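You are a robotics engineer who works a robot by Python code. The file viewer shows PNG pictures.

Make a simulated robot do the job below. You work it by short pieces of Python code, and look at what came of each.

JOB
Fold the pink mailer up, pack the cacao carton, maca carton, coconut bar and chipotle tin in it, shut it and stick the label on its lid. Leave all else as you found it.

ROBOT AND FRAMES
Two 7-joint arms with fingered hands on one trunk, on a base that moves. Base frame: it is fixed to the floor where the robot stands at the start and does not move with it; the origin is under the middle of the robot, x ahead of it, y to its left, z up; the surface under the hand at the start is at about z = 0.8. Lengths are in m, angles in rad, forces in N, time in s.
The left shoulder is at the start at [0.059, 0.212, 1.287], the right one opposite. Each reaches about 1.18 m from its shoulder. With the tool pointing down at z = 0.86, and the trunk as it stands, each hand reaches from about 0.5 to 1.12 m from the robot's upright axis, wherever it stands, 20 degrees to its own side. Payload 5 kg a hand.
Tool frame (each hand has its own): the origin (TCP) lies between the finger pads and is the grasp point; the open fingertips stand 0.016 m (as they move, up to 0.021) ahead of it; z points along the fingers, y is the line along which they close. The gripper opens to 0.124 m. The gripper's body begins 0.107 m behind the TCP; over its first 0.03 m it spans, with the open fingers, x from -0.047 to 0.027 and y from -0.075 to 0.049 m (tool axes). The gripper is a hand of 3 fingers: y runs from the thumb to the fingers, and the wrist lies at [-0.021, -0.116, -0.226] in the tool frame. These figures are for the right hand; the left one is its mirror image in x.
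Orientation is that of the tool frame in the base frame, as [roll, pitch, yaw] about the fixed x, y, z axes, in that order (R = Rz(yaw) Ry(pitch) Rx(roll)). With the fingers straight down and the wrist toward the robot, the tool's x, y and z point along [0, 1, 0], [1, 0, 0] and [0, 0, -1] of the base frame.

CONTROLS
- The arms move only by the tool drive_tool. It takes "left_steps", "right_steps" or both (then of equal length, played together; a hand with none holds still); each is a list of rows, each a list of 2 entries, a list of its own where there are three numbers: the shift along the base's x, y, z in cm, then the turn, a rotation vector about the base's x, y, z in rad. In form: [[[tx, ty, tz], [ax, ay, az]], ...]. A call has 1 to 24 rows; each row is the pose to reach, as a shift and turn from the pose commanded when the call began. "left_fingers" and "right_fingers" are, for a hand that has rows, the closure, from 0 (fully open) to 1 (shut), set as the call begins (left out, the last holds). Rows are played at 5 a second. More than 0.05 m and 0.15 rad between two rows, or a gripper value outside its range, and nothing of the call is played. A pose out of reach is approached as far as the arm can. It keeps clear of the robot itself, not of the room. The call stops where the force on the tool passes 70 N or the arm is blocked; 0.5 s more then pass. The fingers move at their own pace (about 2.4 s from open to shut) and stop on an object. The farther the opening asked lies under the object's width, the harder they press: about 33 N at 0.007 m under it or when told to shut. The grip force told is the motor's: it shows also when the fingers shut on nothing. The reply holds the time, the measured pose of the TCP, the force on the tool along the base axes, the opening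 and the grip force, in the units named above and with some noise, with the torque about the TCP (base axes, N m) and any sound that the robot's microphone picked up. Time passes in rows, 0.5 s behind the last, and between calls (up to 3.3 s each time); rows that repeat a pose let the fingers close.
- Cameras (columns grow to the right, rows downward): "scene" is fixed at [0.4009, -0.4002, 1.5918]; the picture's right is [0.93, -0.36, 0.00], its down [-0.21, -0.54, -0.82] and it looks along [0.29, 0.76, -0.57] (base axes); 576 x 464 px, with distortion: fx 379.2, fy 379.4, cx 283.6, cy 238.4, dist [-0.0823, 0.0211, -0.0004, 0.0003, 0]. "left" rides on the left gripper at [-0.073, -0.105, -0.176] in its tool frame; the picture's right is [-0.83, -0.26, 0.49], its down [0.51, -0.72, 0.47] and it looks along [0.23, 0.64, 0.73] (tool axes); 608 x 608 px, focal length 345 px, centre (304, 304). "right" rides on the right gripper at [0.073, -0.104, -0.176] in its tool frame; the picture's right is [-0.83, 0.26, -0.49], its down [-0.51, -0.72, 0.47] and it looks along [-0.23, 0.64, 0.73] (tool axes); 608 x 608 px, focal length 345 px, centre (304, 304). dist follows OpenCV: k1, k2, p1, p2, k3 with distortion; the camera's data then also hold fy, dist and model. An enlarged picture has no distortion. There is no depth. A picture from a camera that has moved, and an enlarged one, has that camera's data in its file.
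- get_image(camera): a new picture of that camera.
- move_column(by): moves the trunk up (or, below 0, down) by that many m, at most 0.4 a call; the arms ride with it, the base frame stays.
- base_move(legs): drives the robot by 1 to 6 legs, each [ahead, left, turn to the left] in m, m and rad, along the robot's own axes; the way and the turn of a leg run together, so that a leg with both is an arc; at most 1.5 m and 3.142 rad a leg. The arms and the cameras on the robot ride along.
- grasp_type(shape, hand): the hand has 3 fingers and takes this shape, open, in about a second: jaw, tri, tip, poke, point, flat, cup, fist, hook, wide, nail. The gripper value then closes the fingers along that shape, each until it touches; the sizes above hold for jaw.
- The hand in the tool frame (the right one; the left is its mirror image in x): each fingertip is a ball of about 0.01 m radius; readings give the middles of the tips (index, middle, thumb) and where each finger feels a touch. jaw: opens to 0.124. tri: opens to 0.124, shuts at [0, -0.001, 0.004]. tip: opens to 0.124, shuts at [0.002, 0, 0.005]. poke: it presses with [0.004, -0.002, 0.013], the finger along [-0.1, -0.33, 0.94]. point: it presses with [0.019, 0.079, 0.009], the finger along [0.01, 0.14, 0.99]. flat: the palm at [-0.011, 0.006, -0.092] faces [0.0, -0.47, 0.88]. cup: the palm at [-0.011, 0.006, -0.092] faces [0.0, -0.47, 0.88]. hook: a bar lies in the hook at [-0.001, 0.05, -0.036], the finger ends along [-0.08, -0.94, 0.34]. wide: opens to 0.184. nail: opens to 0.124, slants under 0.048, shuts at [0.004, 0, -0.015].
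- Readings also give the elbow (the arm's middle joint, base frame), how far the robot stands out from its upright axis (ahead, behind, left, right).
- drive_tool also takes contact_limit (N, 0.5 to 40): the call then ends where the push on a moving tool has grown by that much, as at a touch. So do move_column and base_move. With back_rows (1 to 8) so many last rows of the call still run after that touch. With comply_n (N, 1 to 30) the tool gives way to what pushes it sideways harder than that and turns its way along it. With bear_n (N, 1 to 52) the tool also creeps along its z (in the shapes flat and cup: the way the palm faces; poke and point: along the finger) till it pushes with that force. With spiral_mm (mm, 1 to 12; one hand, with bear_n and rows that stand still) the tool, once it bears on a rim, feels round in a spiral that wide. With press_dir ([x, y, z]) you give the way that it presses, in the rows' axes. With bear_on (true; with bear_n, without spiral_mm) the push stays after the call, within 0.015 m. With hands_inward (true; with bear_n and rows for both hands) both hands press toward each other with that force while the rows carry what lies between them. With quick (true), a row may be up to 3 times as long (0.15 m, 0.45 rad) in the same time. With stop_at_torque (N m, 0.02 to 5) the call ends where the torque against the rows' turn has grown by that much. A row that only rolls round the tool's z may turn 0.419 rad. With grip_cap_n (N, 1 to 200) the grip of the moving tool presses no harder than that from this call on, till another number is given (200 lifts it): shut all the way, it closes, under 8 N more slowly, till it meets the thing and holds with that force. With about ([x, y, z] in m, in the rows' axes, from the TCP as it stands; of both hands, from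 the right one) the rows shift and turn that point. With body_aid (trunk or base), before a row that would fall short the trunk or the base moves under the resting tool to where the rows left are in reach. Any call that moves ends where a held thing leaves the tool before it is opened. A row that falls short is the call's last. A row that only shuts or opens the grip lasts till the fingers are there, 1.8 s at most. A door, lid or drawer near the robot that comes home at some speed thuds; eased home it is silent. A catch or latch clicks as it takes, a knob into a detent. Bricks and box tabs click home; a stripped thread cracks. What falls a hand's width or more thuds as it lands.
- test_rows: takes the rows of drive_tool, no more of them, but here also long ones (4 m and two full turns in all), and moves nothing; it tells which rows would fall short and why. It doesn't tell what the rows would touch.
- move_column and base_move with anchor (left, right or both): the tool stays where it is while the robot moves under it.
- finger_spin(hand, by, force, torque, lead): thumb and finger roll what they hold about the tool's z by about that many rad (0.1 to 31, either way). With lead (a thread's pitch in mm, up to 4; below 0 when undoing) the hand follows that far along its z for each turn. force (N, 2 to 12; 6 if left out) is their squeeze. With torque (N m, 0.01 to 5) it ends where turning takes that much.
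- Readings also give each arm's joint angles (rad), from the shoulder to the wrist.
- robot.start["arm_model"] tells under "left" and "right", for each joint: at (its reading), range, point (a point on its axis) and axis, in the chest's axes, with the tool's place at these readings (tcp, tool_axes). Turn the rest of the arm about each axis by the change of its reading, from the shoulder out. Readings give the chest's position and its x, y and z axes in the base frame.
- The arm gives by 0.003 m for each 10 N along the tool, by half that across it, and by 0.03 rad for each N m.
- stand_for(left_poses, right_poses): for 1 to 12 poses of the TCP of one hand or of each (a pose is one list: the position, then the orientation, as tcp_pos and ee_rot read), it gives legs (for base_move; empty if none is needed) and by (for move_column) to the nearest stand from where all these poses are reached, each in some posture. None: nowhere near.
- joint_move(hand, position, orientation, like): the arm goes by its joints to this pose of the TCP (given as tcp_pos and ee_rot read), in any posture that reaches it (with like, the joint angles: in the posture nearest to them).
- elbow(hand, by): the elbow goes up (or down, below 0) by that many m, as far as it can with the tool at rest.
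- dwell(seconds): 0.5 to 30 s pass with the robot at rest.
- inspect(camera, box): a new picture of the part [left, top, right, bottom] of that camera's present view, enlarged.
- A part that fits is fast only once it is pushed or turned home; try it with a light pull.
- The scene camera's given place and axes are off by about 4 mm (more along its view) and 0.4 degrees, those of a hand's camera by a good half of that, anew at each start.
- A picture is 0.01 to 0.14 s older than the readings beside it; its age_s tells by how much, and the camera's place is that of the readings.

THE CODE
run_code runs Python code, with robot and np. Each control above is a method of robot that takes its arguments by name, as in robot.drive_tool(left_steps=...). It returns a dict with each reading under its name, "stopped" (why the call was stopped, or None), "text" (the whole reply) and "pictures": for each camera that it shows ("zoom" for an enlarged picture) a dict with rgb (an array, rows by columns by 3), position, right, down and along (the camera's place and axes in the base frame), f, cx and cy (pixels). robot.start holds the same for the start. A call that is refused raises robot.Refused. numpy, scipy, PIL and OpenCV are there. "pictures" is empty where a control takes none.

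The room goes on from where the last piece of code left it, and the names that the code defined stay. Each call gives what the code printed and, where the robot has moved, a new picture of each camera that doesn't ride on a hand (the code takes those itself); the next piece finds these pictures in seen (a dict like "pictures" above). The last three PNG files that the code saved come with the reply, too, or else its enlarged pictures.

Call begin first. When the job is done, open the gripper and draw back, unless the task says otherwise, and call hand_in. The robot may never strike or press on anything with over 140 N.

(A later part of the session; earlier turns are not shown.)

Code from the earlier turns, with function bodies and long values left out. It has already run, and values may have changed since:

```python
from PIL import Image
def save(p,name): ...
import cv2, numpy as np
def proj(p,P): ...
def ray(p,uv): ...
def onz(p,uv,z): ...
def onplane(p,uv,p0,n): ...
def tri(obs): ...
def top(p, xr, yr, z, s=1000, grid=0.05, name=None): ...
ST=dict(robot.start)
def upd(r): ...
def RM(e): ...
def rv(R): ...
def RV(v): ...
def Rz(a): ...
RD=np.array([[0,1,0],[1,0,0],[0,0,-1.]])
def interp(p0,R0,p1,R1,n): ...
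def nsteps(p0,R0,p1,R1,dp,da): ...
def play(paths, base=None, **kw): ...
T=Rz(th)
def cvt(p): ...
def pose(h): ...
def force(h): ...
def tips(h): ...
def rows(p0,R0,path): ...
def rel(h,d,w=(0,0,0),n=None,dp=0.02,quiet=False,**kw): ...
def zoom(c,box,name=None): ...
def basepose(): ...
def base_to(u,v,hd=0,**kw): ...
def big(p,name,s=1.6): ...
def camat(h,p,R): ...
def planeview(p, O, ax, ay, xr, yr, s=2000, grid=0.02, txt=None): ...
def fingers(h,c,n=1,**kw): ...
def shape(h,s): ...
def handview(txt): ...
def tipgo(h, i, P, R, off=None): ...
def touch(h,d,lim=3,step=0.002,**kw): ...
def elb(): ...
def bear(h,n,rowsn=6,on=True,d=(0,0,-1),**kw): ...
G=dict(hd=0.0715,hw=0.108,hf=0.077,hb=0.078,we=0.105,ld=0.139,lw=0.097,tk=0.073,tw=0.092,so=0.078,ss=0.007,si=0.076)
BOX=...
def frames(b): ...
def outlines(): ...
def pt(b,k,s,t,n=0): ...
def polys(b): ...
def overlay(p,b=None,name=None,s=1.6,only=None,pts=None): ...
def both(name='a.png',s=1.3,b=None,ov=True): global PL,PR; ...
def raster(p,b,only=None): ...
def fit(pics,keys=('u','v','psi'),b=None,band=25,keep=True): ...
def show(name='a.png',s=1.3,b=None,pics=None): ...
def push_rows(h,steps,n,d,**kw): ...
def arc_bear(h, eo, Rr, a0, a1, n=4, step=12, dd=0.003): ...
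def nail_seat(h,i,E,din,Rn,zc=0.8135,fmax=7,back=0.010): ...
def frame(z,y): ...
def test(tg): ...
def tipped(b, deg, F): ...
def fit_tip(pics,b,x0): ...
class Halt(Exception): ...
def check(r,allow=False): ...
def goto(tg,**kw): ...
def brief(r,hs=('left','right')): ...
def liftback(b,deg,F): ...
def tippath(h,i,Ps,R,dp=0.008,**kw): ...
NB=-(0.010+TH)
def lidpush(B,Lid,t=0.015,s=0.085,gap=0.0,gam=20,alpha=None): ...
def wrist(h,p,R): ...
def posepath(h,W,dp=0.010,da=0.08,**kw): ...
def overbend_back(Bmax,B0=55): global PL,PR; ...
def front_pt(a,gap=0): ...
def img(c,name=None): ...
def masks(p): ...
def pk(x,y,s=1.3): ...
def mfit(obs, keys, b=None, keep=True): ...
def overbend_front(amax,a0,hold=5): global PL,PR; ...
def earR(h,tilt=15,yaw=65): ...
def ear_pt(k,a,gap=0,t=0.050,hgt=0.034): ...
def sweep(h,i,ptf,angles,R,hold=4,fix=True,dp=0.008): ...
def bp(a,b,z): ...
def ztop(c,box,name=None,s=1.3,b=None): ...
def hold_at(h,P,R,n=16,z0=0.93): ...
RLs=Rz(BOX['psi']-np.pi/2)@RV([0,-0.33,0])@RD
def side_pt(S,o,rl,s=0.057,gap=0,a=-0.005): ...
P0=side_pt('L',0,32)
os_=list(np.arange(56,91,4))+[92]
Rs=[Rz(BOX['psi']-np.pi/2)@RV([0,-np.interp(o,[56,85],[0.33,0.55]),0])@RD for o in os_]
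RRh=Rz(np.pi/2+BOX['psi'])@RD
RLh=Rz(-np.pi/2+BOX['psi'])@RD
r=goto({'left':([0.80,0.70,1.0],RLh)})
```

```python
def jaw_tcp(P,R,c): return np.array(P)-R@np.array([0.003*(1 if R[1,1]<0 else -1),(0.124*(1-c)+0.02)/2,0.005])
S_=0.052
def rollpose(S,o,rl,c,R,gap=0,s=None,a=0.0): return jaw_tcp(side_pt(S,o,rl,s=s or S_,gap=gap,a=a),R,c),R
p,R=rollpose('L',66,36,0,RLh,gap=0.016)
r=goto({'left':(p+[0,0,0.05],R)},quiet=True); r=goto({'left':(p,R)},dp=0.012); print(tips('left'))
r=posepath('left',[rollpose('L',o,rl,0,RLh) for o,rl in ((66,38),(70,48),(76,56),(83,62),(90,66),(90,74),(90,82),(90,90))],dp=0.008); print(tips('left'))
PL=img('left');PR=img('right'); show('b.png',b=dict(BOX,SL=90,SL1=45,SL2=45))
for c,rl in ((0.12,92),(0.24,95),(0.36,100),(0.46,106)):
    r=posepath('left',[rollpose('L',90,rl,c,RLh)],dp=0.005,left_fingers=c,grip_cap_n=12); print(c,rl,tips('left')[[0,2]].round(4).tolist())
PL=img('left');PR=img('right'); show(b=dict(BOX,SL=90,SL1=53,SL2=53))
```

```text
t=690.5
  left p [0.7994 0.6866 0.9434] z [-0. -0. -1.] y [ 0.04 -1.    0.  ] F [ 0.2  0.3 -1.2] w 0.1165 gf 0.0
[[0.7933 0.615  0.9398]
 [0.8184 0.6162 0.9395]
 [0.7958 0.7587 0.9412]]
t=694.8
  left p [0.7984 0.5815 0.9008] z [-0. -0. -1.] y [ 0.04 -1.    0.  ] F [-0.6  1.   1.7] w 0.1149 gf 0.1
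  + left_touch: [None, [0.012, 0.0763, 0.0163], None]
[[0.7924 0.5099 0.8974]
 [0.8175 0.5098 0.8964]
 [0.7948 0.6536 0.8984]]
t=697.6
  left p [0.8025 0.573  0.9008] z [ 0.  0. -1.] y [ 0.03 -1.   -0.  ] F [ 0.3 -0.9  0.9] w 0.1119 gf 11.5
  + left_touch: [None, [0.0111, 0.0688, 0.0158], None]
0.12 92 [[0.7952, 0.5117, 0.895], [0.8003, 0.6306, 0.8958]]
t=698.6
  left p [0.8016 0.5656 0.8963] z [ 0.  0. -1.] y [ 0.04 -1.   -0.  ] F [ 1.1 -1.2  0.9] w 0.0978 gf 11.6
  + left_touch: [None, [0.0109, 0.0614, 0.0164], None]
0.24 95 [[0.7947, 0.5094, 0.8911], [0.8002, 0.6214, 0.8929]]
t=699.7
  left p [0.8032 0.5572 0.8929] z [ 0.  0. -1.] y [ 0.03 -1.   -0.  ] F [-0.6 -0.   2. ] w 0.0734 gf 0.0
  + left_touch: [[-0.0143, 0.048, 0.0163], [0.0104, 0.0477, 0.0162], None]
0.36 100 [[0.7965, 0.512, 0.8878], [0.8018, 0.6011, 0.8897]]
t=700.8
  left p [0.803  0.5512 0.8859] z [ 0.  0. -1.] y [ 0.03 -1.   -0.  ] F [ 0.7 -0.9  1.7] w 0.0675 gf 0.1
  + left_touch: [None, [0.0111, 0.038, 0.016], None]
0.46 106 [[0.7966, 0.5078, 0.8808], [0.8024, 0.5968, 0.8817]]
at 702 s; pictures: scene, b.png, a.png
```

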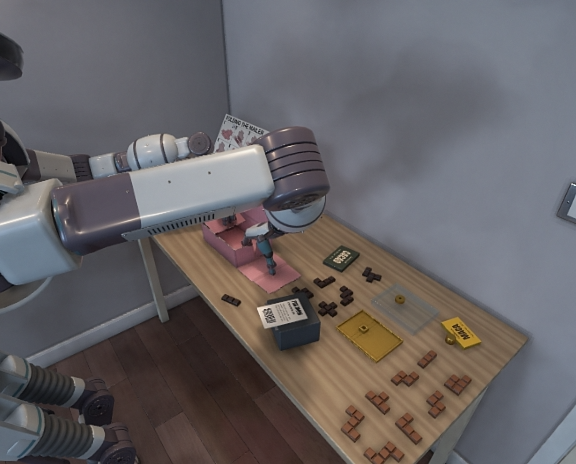

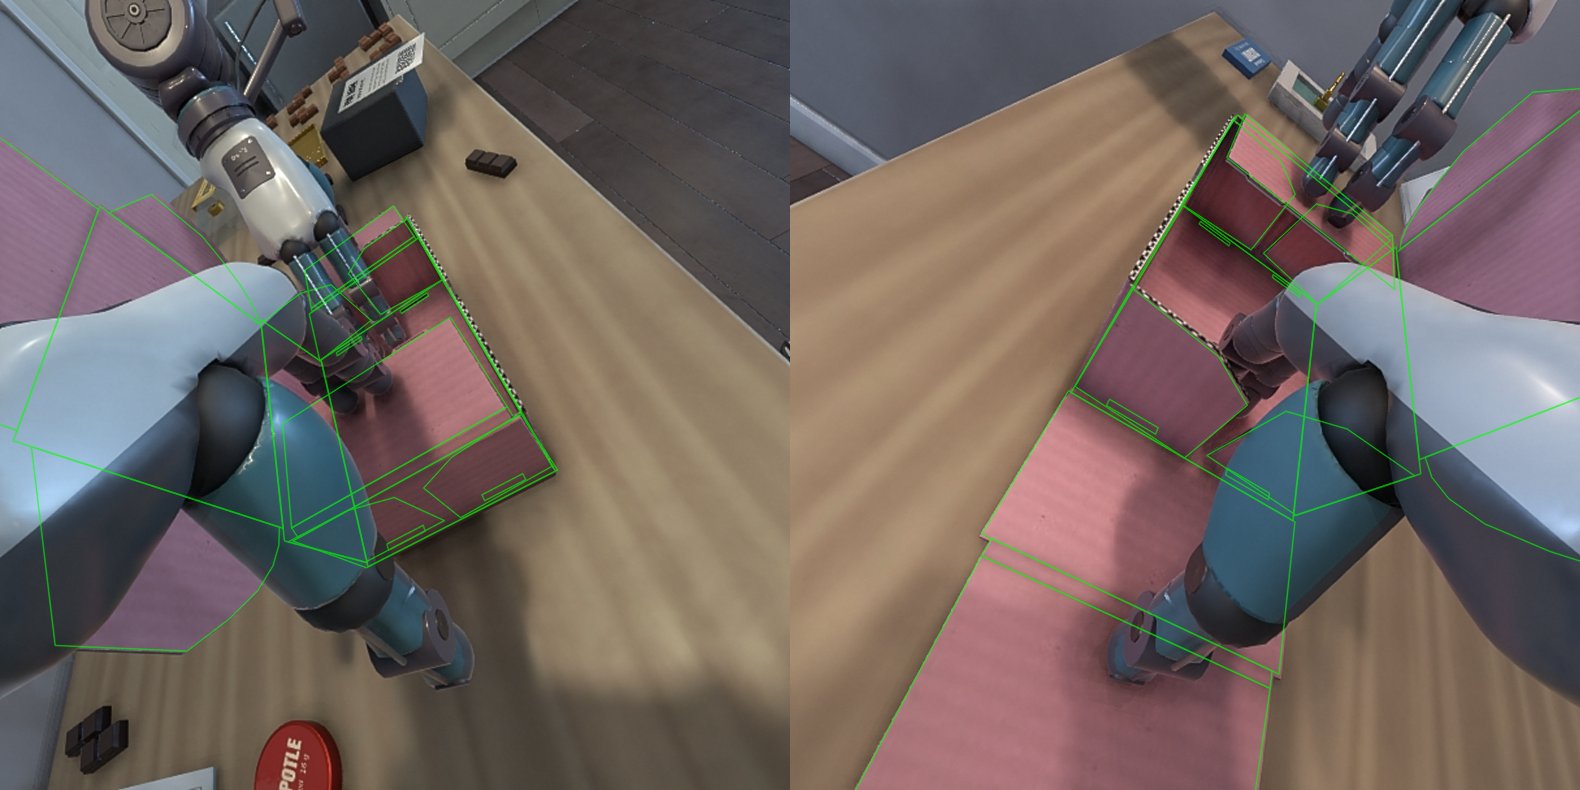

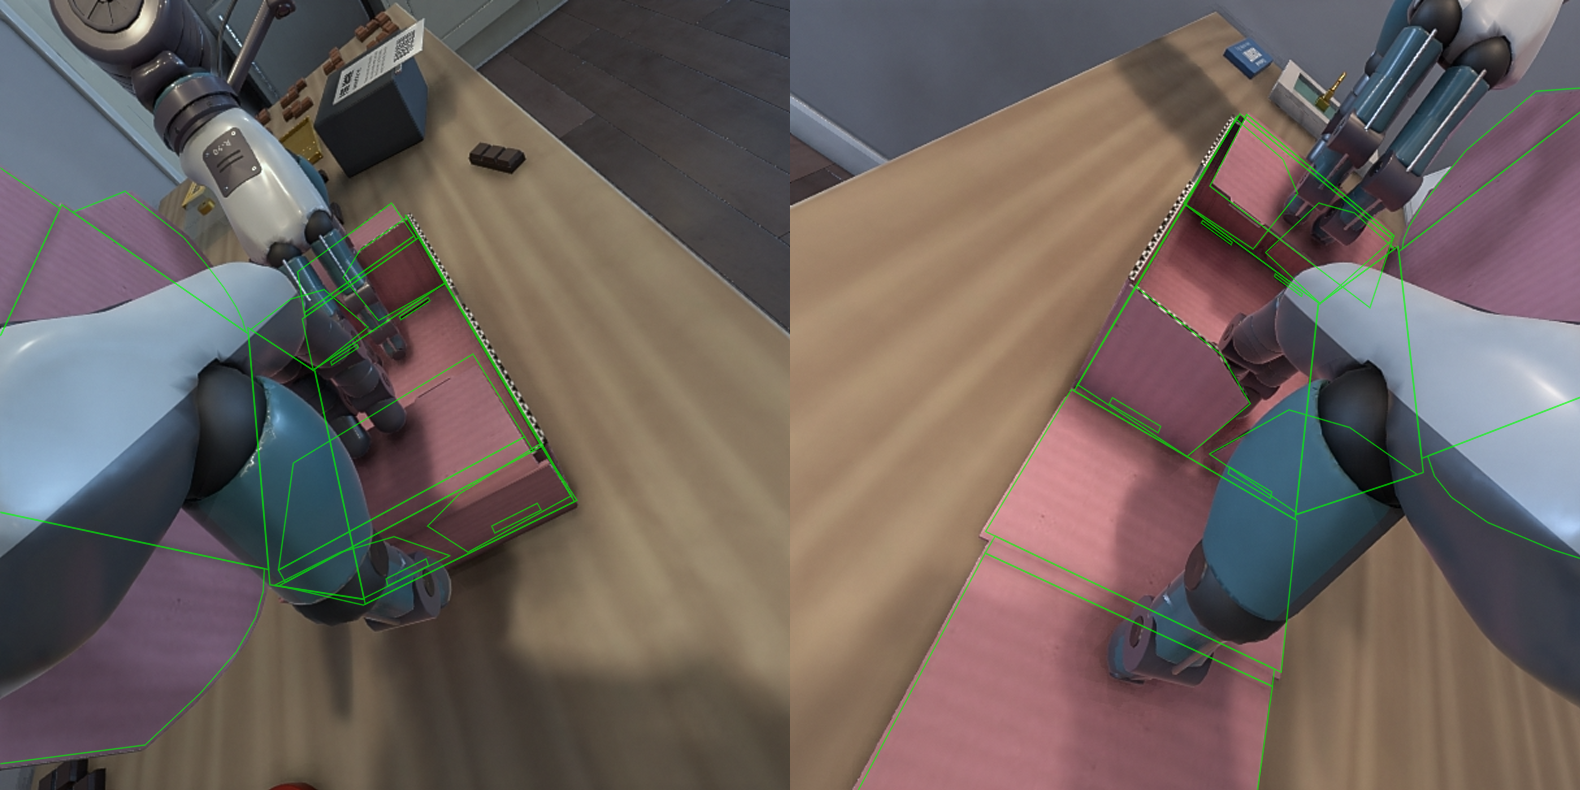

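```python
def tobox(P): return Rz(-BOX['psi'])@(np.array(P)-np.array([BOX['u'],BOX['v'],BOX['z']]))
def cfor(S,rl,bt=0.1212,s=None):
    bf=abs(tobox(side_pt(S,90,rl,s=s or S_,a=0))[1]); return float(min(1,1-(bt-bf-0.02)/0.124))
for rl,bt in ((116,0.131),(124,0.125),(132,0.122),(140,0.121),(148,0.121)):
    c=cfor('L',rl,bt)
    r=posepath('left',[rollpose('L',90,rl,c,RLh)]*2,dp=0.004,left_fingers=c); print(round(c,2),rl,[tobox(t).round(4).tolist() for t in tips('left')])
PL=img('left');PR=img('right'); show(b=dict(BOX,SL=90,SL1=74,SL2=74))
zoom('right',[290,60,490,260],'b.png')
```

```text
t=704.8
  left p [0.8032 0.5481 0.8754] z [ 0.  0. -1.] y [ 0.03 -1.   -0.  ] F [-0.5 -1.2  1.4] w 0.0608 gf 0.1
  + left_touch: [None, [0.0144, 0.0391, 0.0159], None]
0.51 116 [[-0.0103, 0.0501, 0.0679], [0.0132, 0.0486, 0.0685], [-0.0027, 0.1314, 0.0687]]
t=706.0
  left p [0.8015 0.5473 0.8684] z [-0.01  0.   -1.  ] y [ 0.03 -1.   -0.  ] F [-0.1 -0.9  1. ] w 0.0529 gf 0.0
  + left_touch: [None, [0.0211, 0.0334, 0.0152], None]
0.57 124 [[-0.0121, 0.0525, 0.0612], [0.0123, 0.0528, 0.062], [-0.0037, 0.1267, 0.0628]]
t=707.3
  left p [0.8026 0.5491 0.8633] z [ 0.   -0.01 -1.  ] y [ 0.03 -1.    0.01] F [-0.2  0.1  1. ] w 0.0461 gf 6.1
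  + left_touch: [[-0.0079, 0.0257, 0.0109], [0.02, 0.0303, 0.0155], [-0.0009, -0.0227, 0.0033]]
0.62 132 [[-0.0099, 0.0599, 0.0571], [0.0128, 0.0578, 0.0564], [-0.0035, 0.1218, 0.0577]]
t=708.8
  left p [0.8016 0.5467 0.8535] z [ 0.01  0.   -1.  ] y [ 0.04 -1.   -0.  ] F [-0.2  2.4  2.2] w 0.0427 gf 0.1
  + left_touch: [[-0.0076, 0.0227, 0.0097], [0.0212, 0.0277, 0.0151], [0.0004, -0.0217, 0.0035]]
0.66 140 [[-0.012, 0.0593, 0.0472], [0.0125, 0.0578, 0.0472], [-0.0037, 0.1194, 0.0481]]
t=710.1
  left p [0.8013 0.5531 0.8505] z [-0.  0. -1.] y [ 0.05 -1.   -0.  ] F [-0.6  4.5  4.6] w 0.0339 gf 3.9
  + left_touch: [[-0.0086, 0.0167, 0.0074], None, [-0.0003, -0.0168, 0.0026]]
0.7 148 [[-0.013, 0.0724, 0.0449], [0.0124, 0.0697, 0.0443], [-0.0035, 0.119, 0.046]]
at 712 s; pictures: scene, a.png, b.png
```

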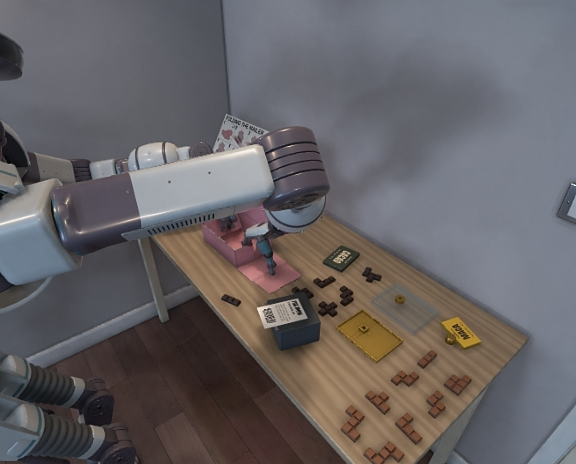

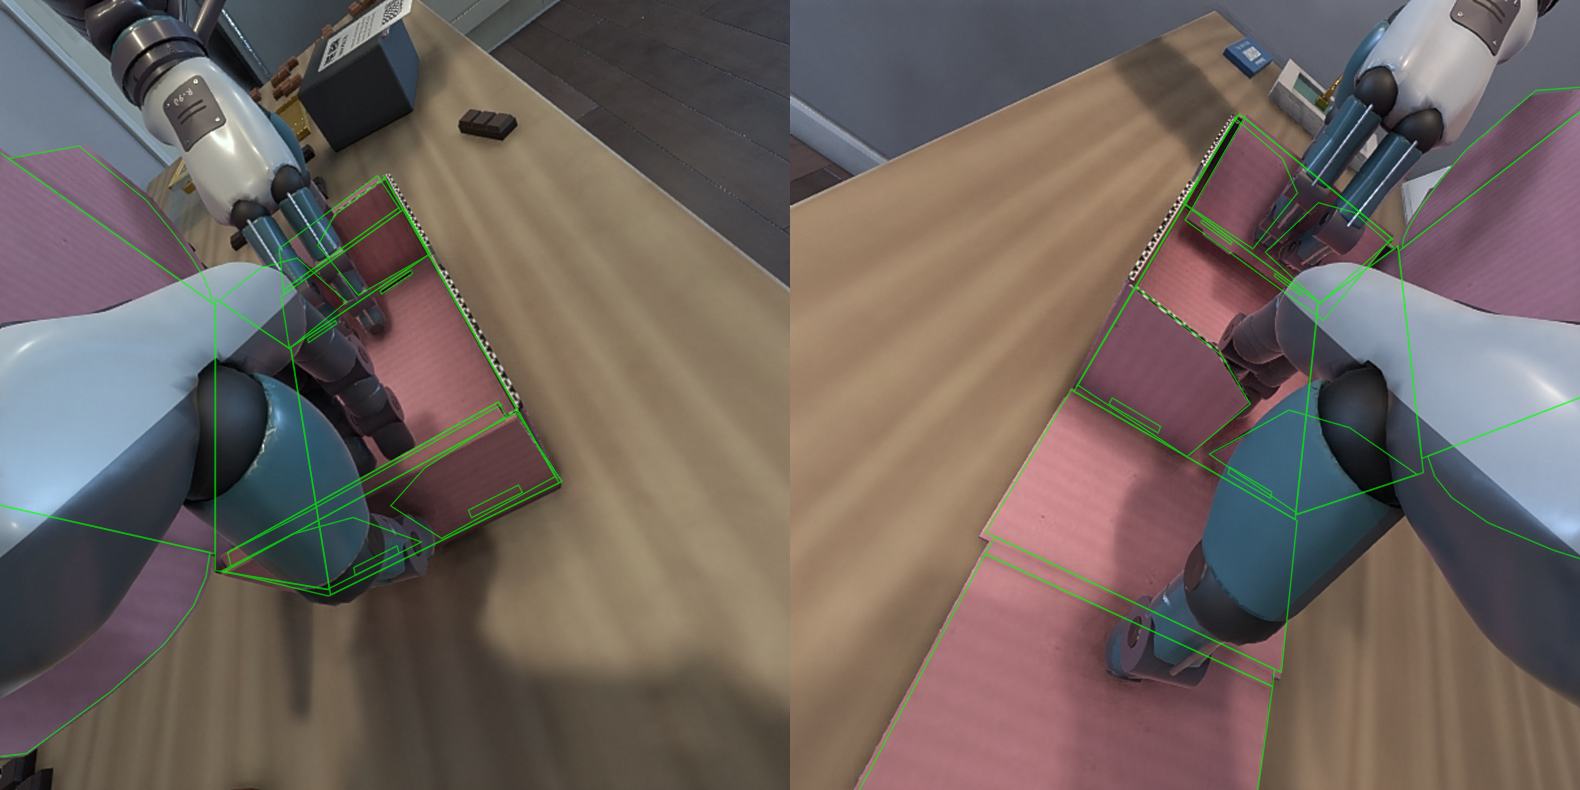

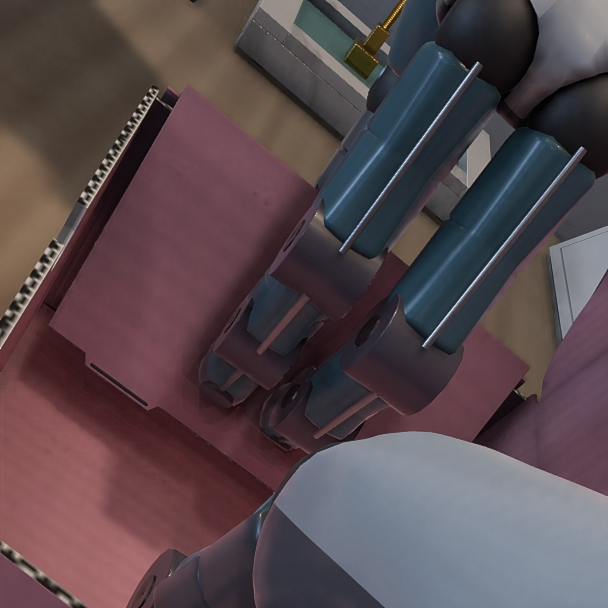

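```python
for rl,bt in ((155,0.122),(162,0.1215),(168,0.121),(174,0.1205)):
    c=cfor('L',rl,bt)
    r=posepath('left',[rollpose('L',90,rl,c,RLh)]*3,dp=0.004,left_fingers=c); print(round(c,2),rl,[tobox(t).round(4).tolist() for t in tips('left')])
    if any('sound' in k or 'heard' in k for k in r): break
print(r['text'][-700:])
PL=img('left');PR=img('right'); show(b=dict(BOX,SL=90,SL1=87,SL2=87))
zoom('right',[290,60,490,260],'b.png')
```

```text
t=715.4
  left p [0.803  0.5513 0.8445] z [-0. -0. -1.] y [ 0.03 -1.    0.  ] F [-1.2  2.   3.4] w 0.0338 gf 1.4
  + left_mean force: [-2.56, 4.77, 3.87]
  + left_touch: [[-0.0085, 0.0161, 0.0081], None, [-0.0011, -0.0171, 0.0035]]
0.73 155 [[-0.0113, 0.0698, 0.0384], [0.0135, 0.0676, 0.0384], [-0.0034, 0.1194, 0.0388]]
t=716.9
  left p [0.8011 0.5573 0.8402] z [-0. -0. -1.] y [ 0.04 -1.    0.  ] F [0.3 3.1 4. ] w 0.0256 gf 3.2
  + left_mean force: [-0.57, 5.2, 4.22]
  + left_touch: [[-0.0082, 0.011, 0.0056], None, [0.0007, -0.0122, 0.003]]
0.78 162 [[-0.012, 0.0801, 0.0338], [0.012, 0.0781, 0.0345], [-0.0043, 0.1199, 0.0357]]
t=718.2
  left p [0.8017 0.5592 0.8366] z [-0.  0. -1.] y [ 0.04 -1.   -0.  ] F [-1.4  7.   4. ] w 0.0220 gf 7.2
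  + left_mean force: [-2.64, 5.34, 2.94]
  + left_touch: [[-0.0083, 0.0081, 0.0048], None, [-0.0011, -0.0098, 0.004]]
0.82 168 [[-0.0106, 0.0849, 0.0311], [0.0124, 0.083, 0.0315], [-0.0042, 0.1194, 0.0315]]
t=719.2
  left p [0.8031 0.5597 0.8348] z [-0.  0. -1.] y [ 0.04 -1.   -0.  ] F [-1.7  6.7  4.2] w 0.0206 gf 11.5
  + left_mean force: [-4.24, 5.85, 3.22]
  + left_touch: [[-0.0097, 0.0069, 0.0049], [0.0156, 0.007, 0.0056], [-0.0015, -0.0087, 0.002]]
0.87 174 [[-0.0107, 0.0868, 0.0297], [0.0149, 0.0854, 0.0302], [-0.0034, 0.1189, 0.0307]]
rist_torque: [0.61, 0.12, 0.08]
right_grip_width: 0.1097
right_grasp_force: 0.1
right_shape: jaw
right_fingertips: [[0.0089, 0.0712, 0.0027], [-0.0163, 0.072, 0.0059], [0.001, -0.0668, 0.0016]]
right_touch: [-, [-0.0123, 0.0753, 0.0166], [0.005, -0.0735, 0.0129]]
right_joint angles: [2.133, 0.405, -2.382, 1.55, -0.386, 0.443, 1.719]
right_elbow: [0.6169, 0.1303, 1.3267]
left joints allow a turn about the tool's z of: [2.269, -2.618]
trunk travel left (down, up): [-0.474, 0.09]
robot x, y, heading: [0.0206, 0.3365, 0.302]
stands out: [0.776, 0.26, 0.64, 0.473]
chest position: [0.0591, 0.3512, 1.2914]
chest axes: [[0.8792, 0.2736, -0.3902], [-0.2973, 0.9548, -0.0003], [0.3724, 0.1162, 0.9207]]
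at 721 s; pictures: scene, a.png, b.png
```

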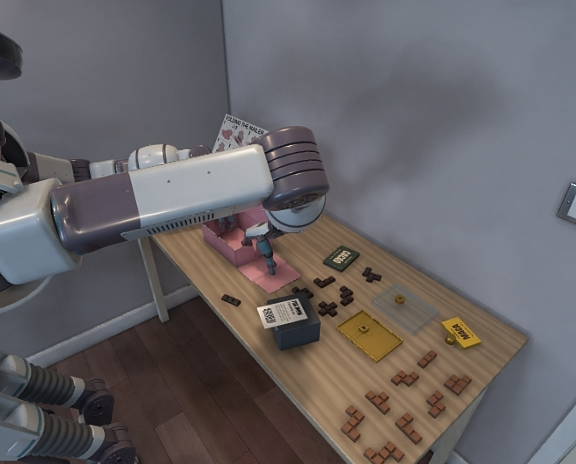

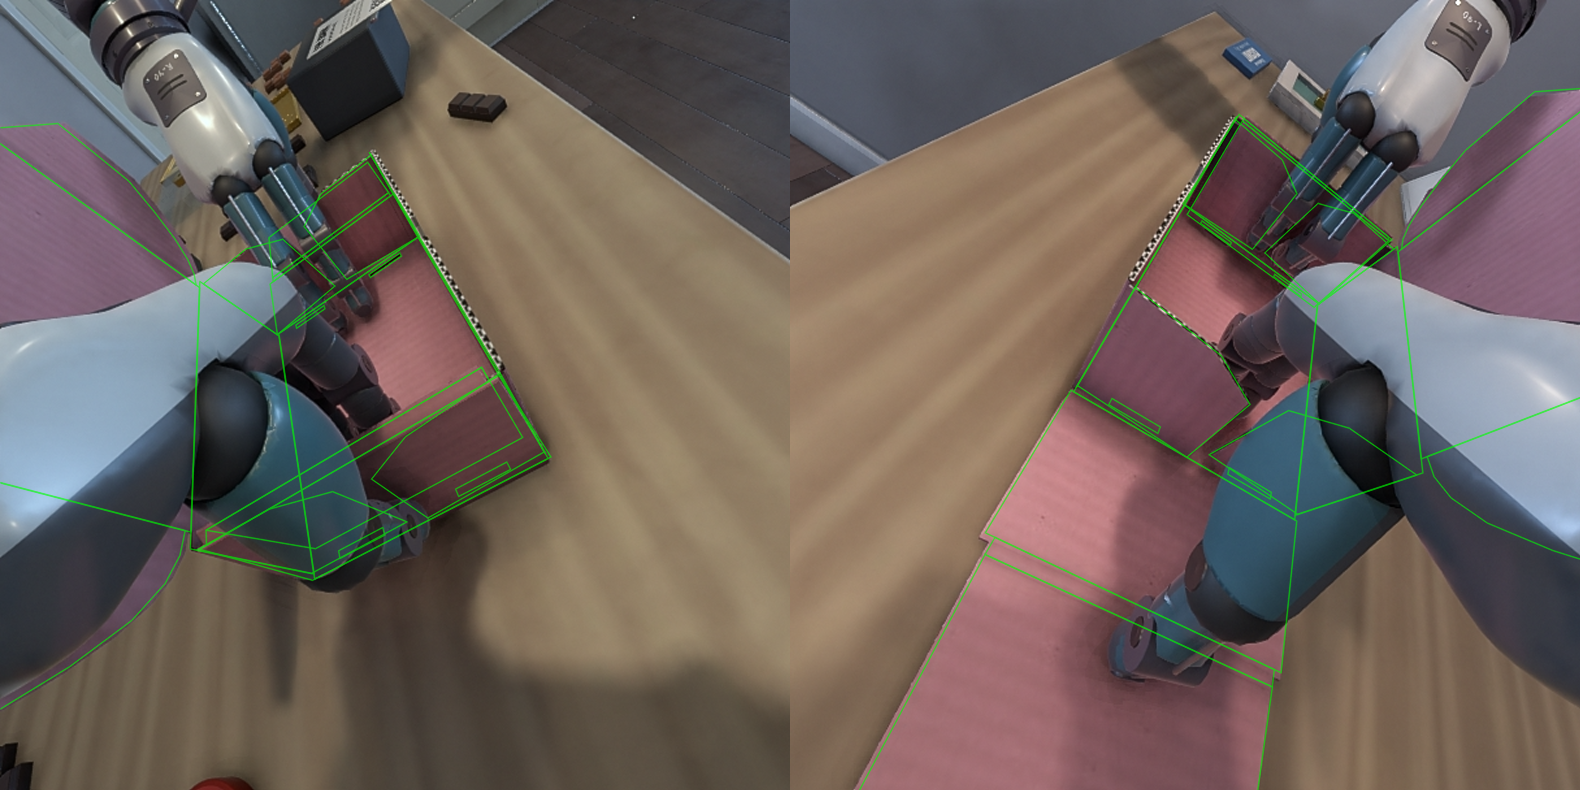

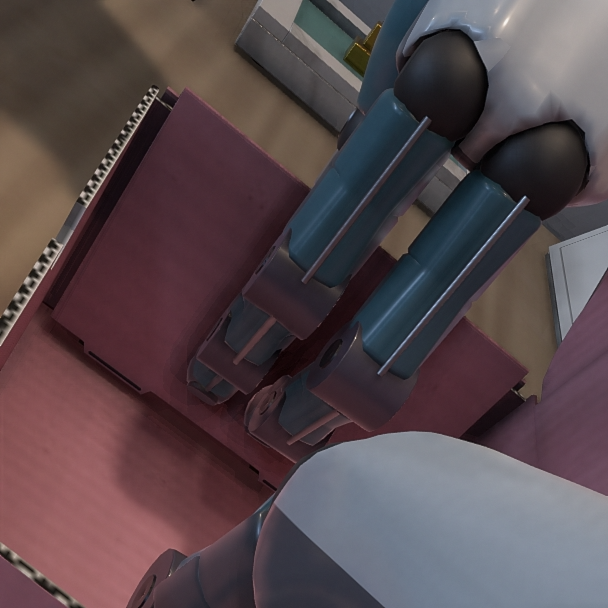

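```python
r=rel('left',[0,0.002,0],n=4,left_fingers=1.0,grip_cap_n=18); print([tobox(t).round(4).tolist() for t in tips('left')])
r=upd(robot.dwell(seconds=1.5)); brief(r,('left',)); print([tobox(t).round(4).tolist() for t in tips('left')])
zoom('right',[290,100,430,240],'b.png')
```

```text
t=724.5
  left p [0.8026 0.562  0.8355] z [-0.  0. -1.] y [ 0.04 -1.   -0.  ] F [-1.8  7.9  2.5] w 0.0151 gf 17.9
  + left_touch: [[-0.0078, 0.0059, 0.0042], [0.0146, 0.0062, 0.003], [0.0005, -0.0068, 0.0021]]
[[-0.0095, 0.0915, 0.0292], [0.0129, 0.0897, 0.0305], [-0.0031, 0.1189, 0.0315]]
t=726.1
  left p [0.8025 0.5621 0.8354] z [-0.  0. -1.] y [ 0.04 -1.   -0.  ] F [-0.2  7.7  2. ] w 0.0148 gf 17.8
  + left_mean force: [-3.03, 6.92, 2.2]
  + left_touch: [[-0.0078, 0.0062, 0.0038], [0.0145, 0.0058, 0.0029], [0.0004, -0.0068, 0.0019]]
[[-0.0095, 0.0916, 0.0291], [0.0129, 0.0899, 0.0304], [-0.0022, 0.1176, 0.031]]
at 727 s; pictures: scene, b.png
```

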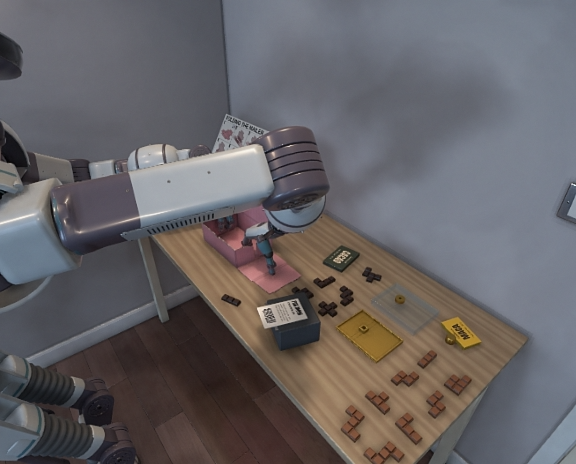

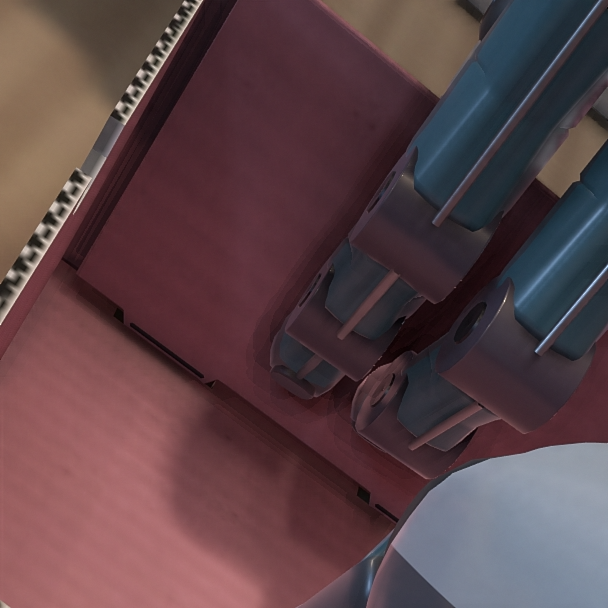

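```python
LOG=[]
def upd(r):
    for k,v in r.items():
        if k!='pictures': ST[k]=v
    for ln in r.get('text','').split('\n'):
        if any(w in ln.lower() for w in ('sound','click','heard','thud','crack','microphone')): print('>>>',ln); LOG.append(ln)
    return r
r=upd(robot.dwell(seconds=4))
r=rel('left',[0,-0.001,0],n=4,left_fingers=0.74); print([tobox(t).round(4).tolist() for t in tips('left')])
r=upd(robot.dwell(seconds=1)); brief(r,('left',))
zoom('right',[290,100,430,240],'b.png')
```

```text
t=737.1
  left p [0.8017 0.5563 0.8356] z [ 0. -0. -1.] y [ 0.03 -1.    0.  ] F [ 0.  -1.3  0.7] w 0.0318 gf 0.1
  + left_touch: [[-0.0089, 0.0166, 0.0079], None, None]
[[-0.0123, 0.072, 0.028], [0.0122, 0.0717, 0.0279], [-0.0036, 0.1252, 0.0297]]
t=738.3
  left p [0.8015 0.5566 0.8356] z [ 0. -0. -1.] y [ 0.03 -1.    0.  ] F [ 0.  -0.2  0.5] w 0.0312 gf 0.1
  + left_mean force: [0.37, -0.54, -0.14]
  + left_touch: [[-0.0081, 0.0175, 0.0088], None, None]
at 739 s; pictures: scene, b.png
```

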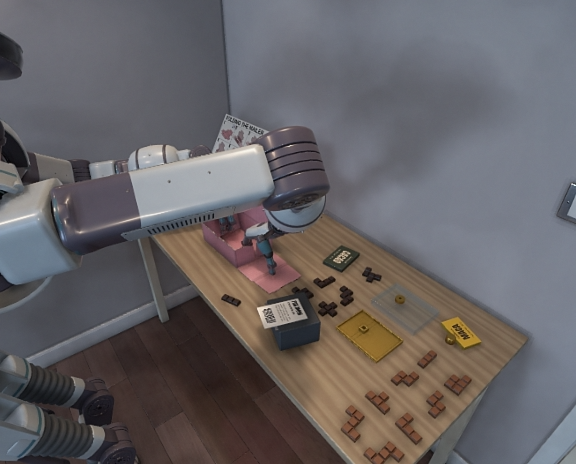

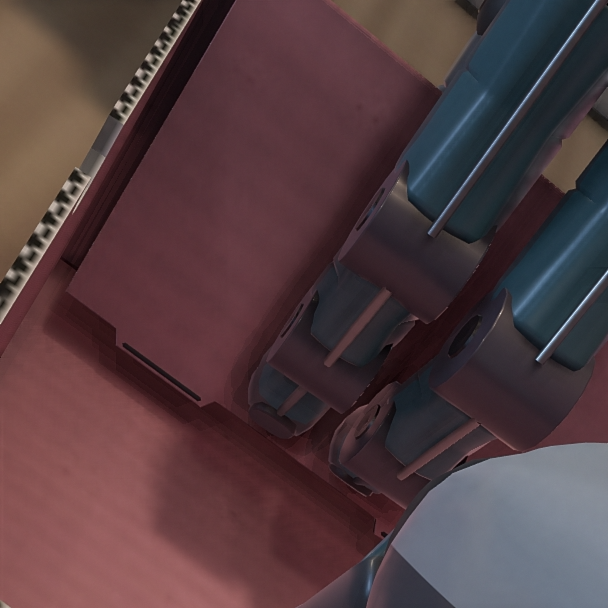

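```python
PL=img('left');PR=img('right')
Pc=pt(dict(BOX,SL=90),'SL',G['so'],-0.07)
ims=[]
for c,p in (('left',PL),('right',PR)):
    uv=proj(p,Pc)[0]; print(uv)
    ims.append(zoom(c,[uv[0]-35,uv[1]-35,uv[0]+35,uv[1]+35])['rgb'])
Image.fromarray(np.hstack(ims)).save('a.png')
Image.fromarray(np.hstack([cv2.resize(p['rgb'],None,fx=1.3,fy=1.3) for p in (PL,PR)])).save('b.png')
```

```text
[379.8152 295.4966]
[345.3231  90.4138]
at 742 s; pictures: a.png, b.png
```

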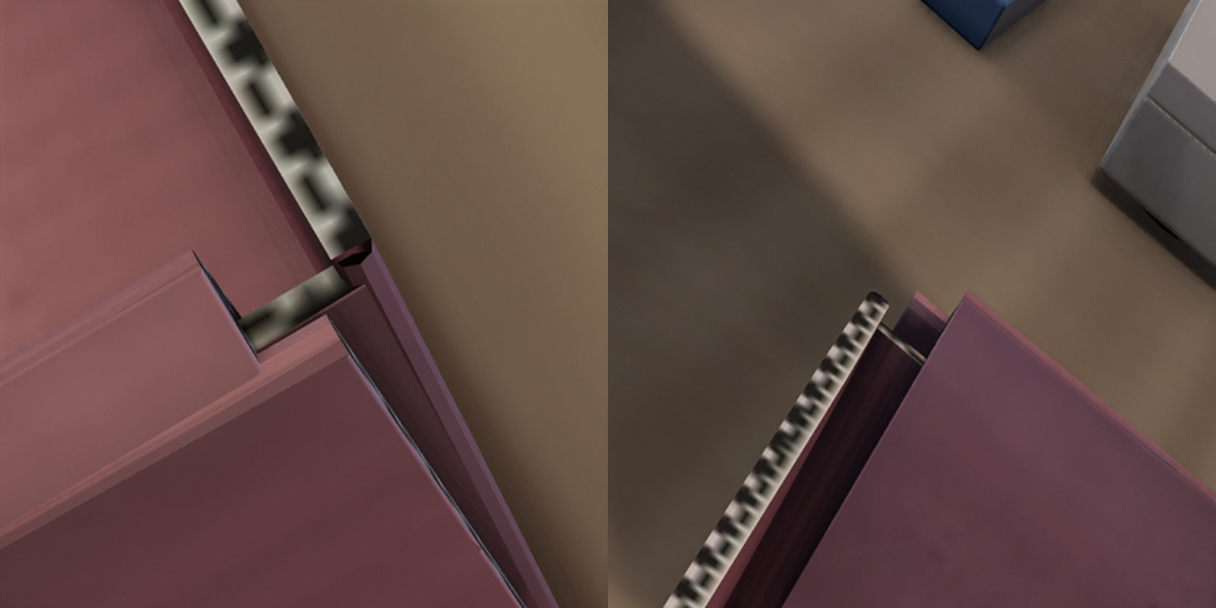

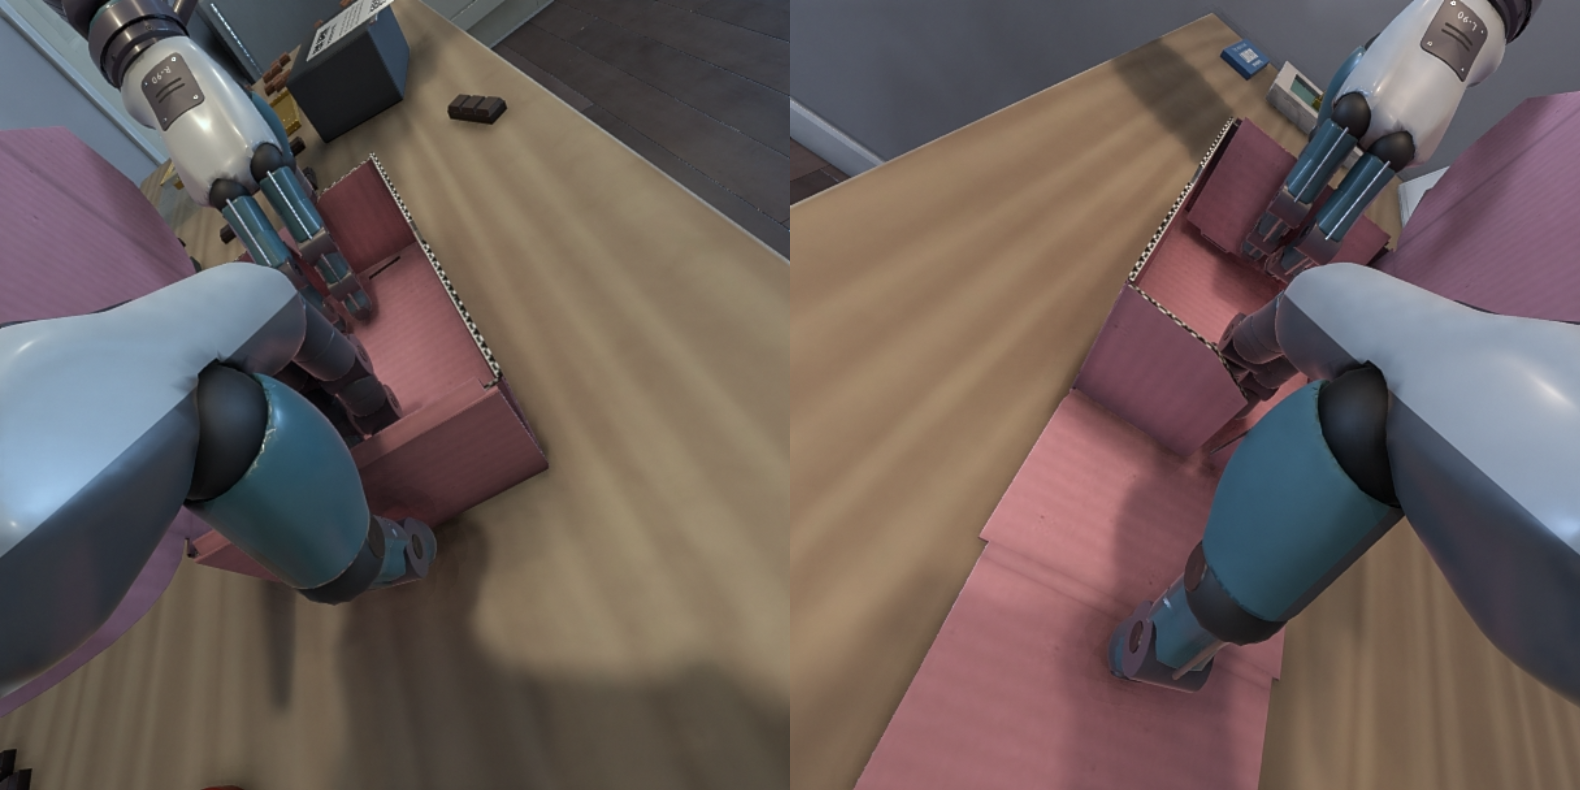

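```python
r=posepath('left',[(bp(0.0,0.100,0.029),RLh)],dp=0.003,left_fingers=0.78)
r=posepath('left',[(bp(0.0,0.104,0.024),RLh)]*3,dp=0.003,left_fingers=0.86,grip_cap_n=18); print([tobox(t).round(4).tolist() for t in tips('left')])
r=posepath('left',[(bp(0.0,0.1065,0.024),RLh)]*5,dp=0.003,left_fingers=1.0,grip_cap_n=26); print([tobox(t).round(4).tolist() for t in tips('left')])
zoom('right',[300,130,400,230],'b.png')
```

```text
t=744.5
  left p [0.805  0.5607 0.8302] z [ 0.  0. -1.] y [ 0.04 -1.   -0.  ] F [-1.7  4.8  2.4] w 0.0252 gf 5.0
  + left_touch: [[-0.0076, 0.0082, 0.0034], None, [-0.0009, -0.0078, 0.0024]]
t=746.0
  left p [0.8065 0.5643 0.8271] z [ 0.  0. -1.] y [ 0.04 -1.   -0.  ] F [-0.4  7.3  3.8] w 0.0172 gf 7.1
  + left_mean force: [-3.31, 7.11, 3.54]
  + left_touch: [[-0.0087, 0.0055, 0.0024], [0.0157, 0.0053, 0.0027], [-0.0009, -0.0054, 0.0015]]
[[-0.0074, 0.0922, 0.0215], [0.0162, 0.0913, 0.0221], [0.0006, 0.1207, 0.0229]]
t=747.3
  left p [0.8036 0.5647 0.8262] z [-0.  0. -1.] y [ 0.04 -1.   -0.  ] F [0.3 8.7 1.4] w 0.0117 gf 26.4
  + left_mean force: [-1.13, 7.45, 1.85]
  + left_touch: [[-0.0077, 0.0058, 0.0034], [0.0161, 0.005, 0.0022], [0.0003, -0.0043, 0.0016]]
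[[-0.0095, 0.0944, 0.021], [0.0153, 0.093, 0.0218], [-0.0012, 0.1186, 0.022]]
at 748 s; pictures: scene, b.png
```

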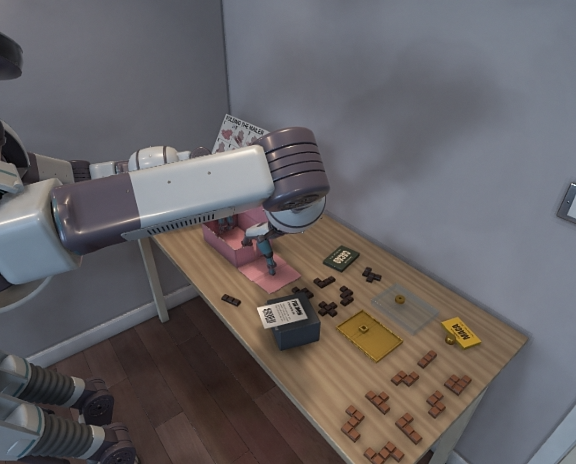

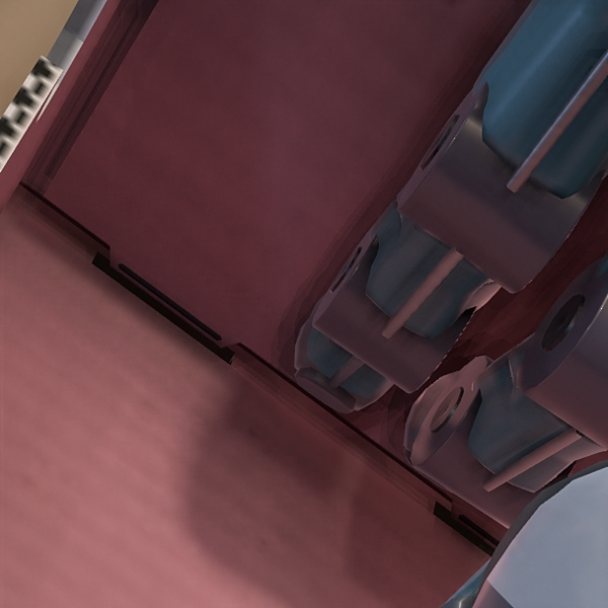

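```python
PL=img('left');PR=img('right')
ims=[];ZZ=[]
for c,p,aa in (('left',PL,-0.07),('right',PR,-0.07),('right',PR,0.07),('left',PL,0.07)):
    uv=proj(p,pt(dict(BOX,SL=90),'SL',G['so'],aa))[0]
    z=zoom(c,[uv[0]-28,uv[1]-28,uv[0]+28,uv[1]+28]); ZZ.append(z); ims.append(z['rgb'])
Image.fromarray(np.vstack([np.hstack(ims[:2]),np.hstack(ims[2:])])).save('a.png')
```

```text
at 751 s; pictures: a.png
```

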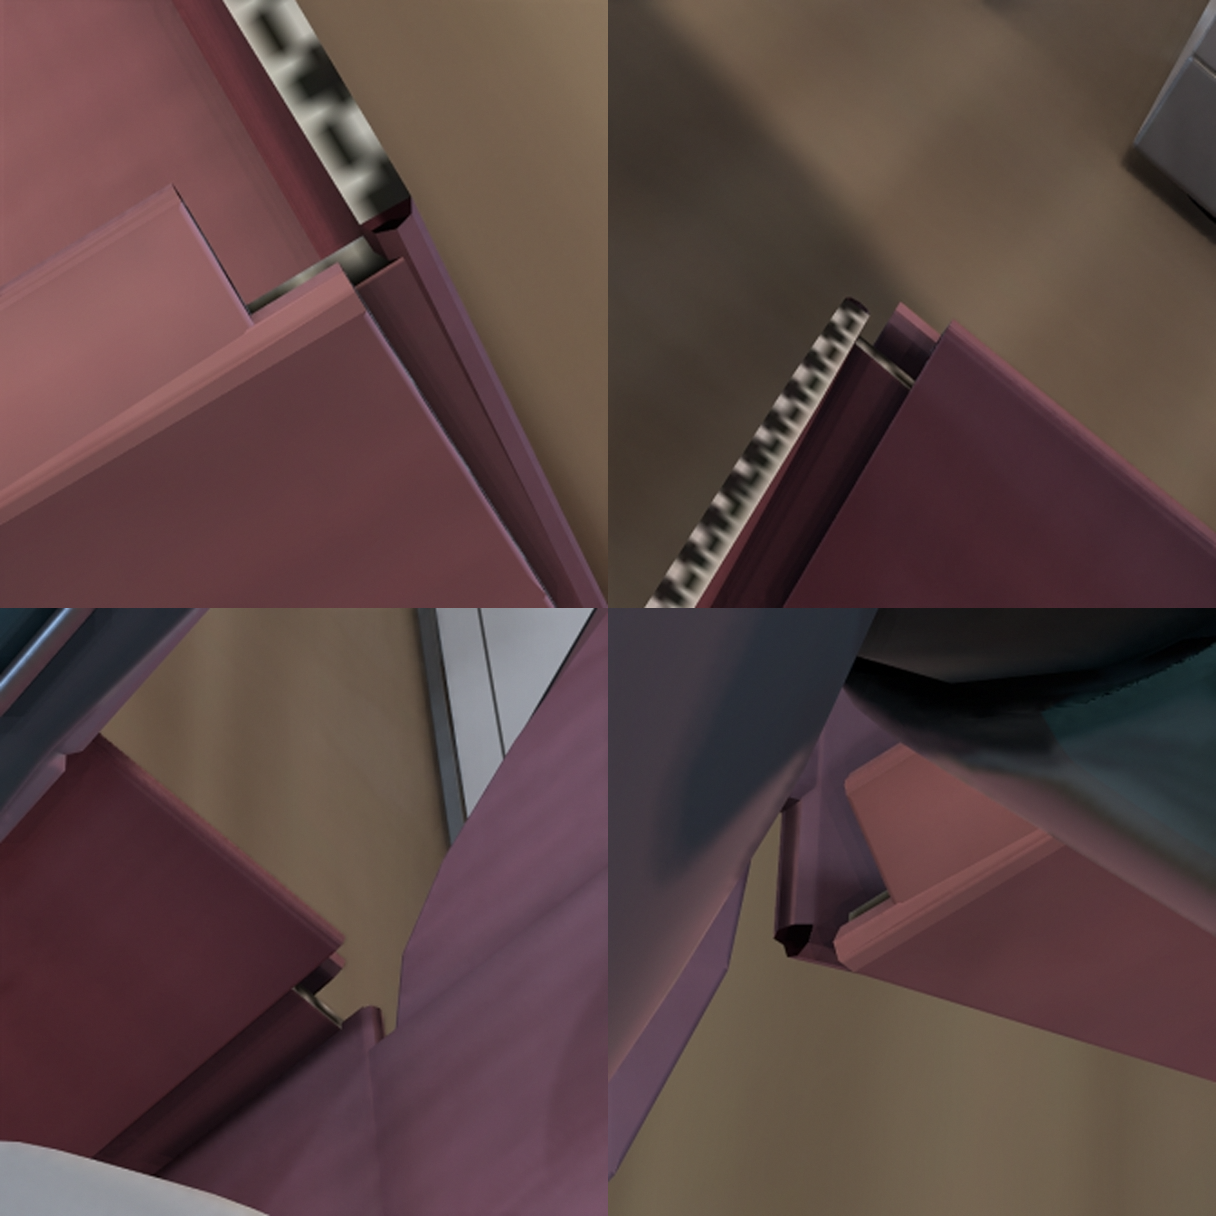

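```python
for nm,l,rr in [('inner top',(175,186),(342,323)),('outer top',(340,264),(292,303)),('wall top',(400,205),(242,298)),('ear top',(364,238),(252,338))]:
    X,e=tri([(ZZ[0],l),(ZZ[1],rr)]); print(nm,tobox(X),np.round(e,1))
```

```text
inner top [-0.0681  0.1003  0.0808] [7.3 4.5]
outer top [-0.0723  0.1062  0.0778] [6.3 3.8]
wall top [-0.0758  0.104   0.0764] [9.1 5.4]
ear top [-0.0736  0.1032  0.0748] [4.7 3.1]
at 751 s; pictures: none, as the robot has not moved
```

```python
n0=len(LOG)
for i in range(5):
    r=rel('left',[0,0,-0.002],n=3,quiet=True); print(force('left').round(1),ST['left_grip_width'],[tobox(t).round(4).tolist() for t in tips('left')])
    if len(LOG)>n0 or force('left')[2]>30: break
a=zoom('right',[300,130,400,230])['rgb']; b=zoom('right',[317,62,373,118])['rgb']
Image.fromarray(np.hstack([a,b])).save('a.png')
```

```text
[1.8 7.6 6.8] 0.0116 [[-0.0098, 0.094, 0.0213], [0.0143, 0.094, 0.0213], [-0.0009, 0.1184, 0.0217]]
[3.  7.4 9.4] 0.0116 [[-0.0098, 0.094, 0.0212], [0.0143, 0.0941, 0.0213], [-0.001, 0.1184, 0.0216]]
[ 3.7  8.  12.4] 0.0116 [[-0.008, 0.0932, 0.0209], [0.0161, 0.0932, 0.021], [0.0008, 0.1176, 0.0213]]
[-0.4  9.9 17.6] 0.0118 [[-0.0071, 0.093, 0.0198], [0.0147, 0.0925, 0.0201], [0.0005, 0.1176, 0.021]]
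[ 0.4  8.9 20.6] 0.0122 [[-0.0076, 0.0932, 0.0198], [0.0157, 0.0938, 0.0198], [0.0005, 0.1176, 0.0208]]
at 759 s; pictures: scene, a.png
```

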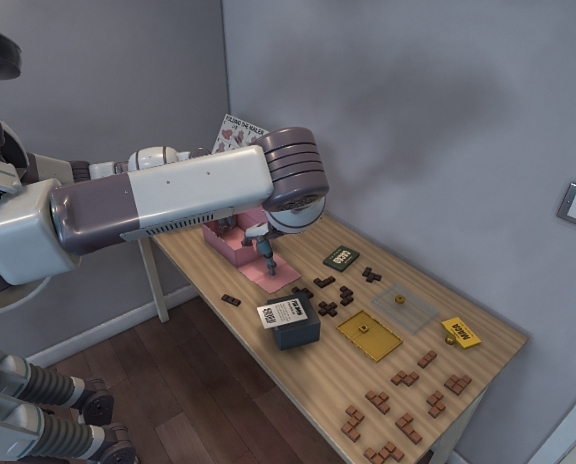

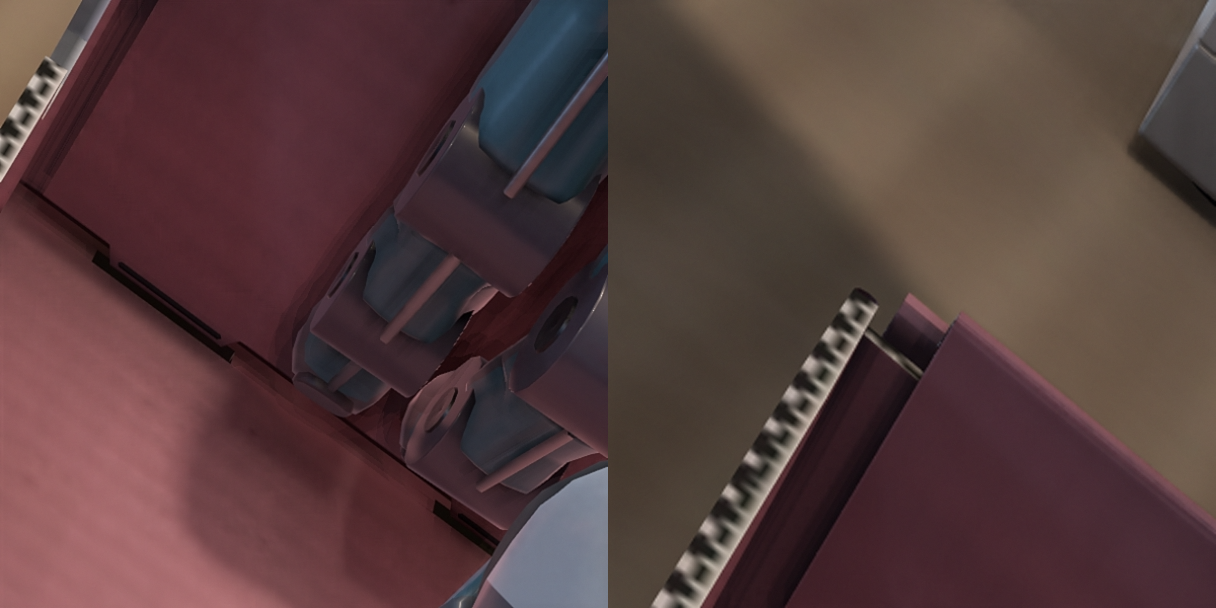

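```python
n0=len(LOG); ims=[]
for i in range(4):
    r=rel('left',[0,0.0005,0],w=Rz(BOX['psi'])@np.array([0.06,0,0]),n=4,quiet=True); r=upd(robot.dwell(seconds=1.5))
    print(force('left').round(1),ST['left_grip_width'],ST['left_wrist_torque'],[tobox(t).round(4).tolist() for t in tips('left')])
    ims.append(zoom('right',[305,160,355,210])['rgb'][::2,::2])
    if len(LOG)>n0 or force('left')[2]>35: break
Image.fromarray(np.hstack(ims)).save('a.png')
a=zoom('right',[300,130,400,230])['rgb']; b=zoom('right',[317,62,373,118])['rgb']
Image.fromarray(np.hstack([a,b])).save('b.png')
```

```text
[-0.4  7.1 19.4] 0.0122 [-0.04, 0.0, 0.0] [[-0.0082, 0.0924, 0.0191], [0.0151, 0.0931, 0.0191], [0.0011, 0.1157, 0.0219]]
[ 0.7  6.2 18.5] 0.0121 [-0.06, -0.01, 0.01] [[-0.009, 0.0922, 0.0181], [0.014, 0.0922, 0.0197], [-0.0013, 0.1168, 0.0222]]
[ 0.3  4.2 18.4] 0.0121 [-0.06, 0.04, 0.01] [[-0.0089, 0.0921, 0.0172], [0.0141, 0.0921, 0.0188], [-0.0012, 0.1165, 0.0225]]
[ 1.   2.4 18.2] 0.012 [-0.11, 0.02, 0.06] [[-0.0087, 0.0916, 0.0163], [0.0143, 0.0915, 0.018], [-0.0, 0.1157, 0.0237]]
at 775 s; pictures: scene, a.png, b.png
```

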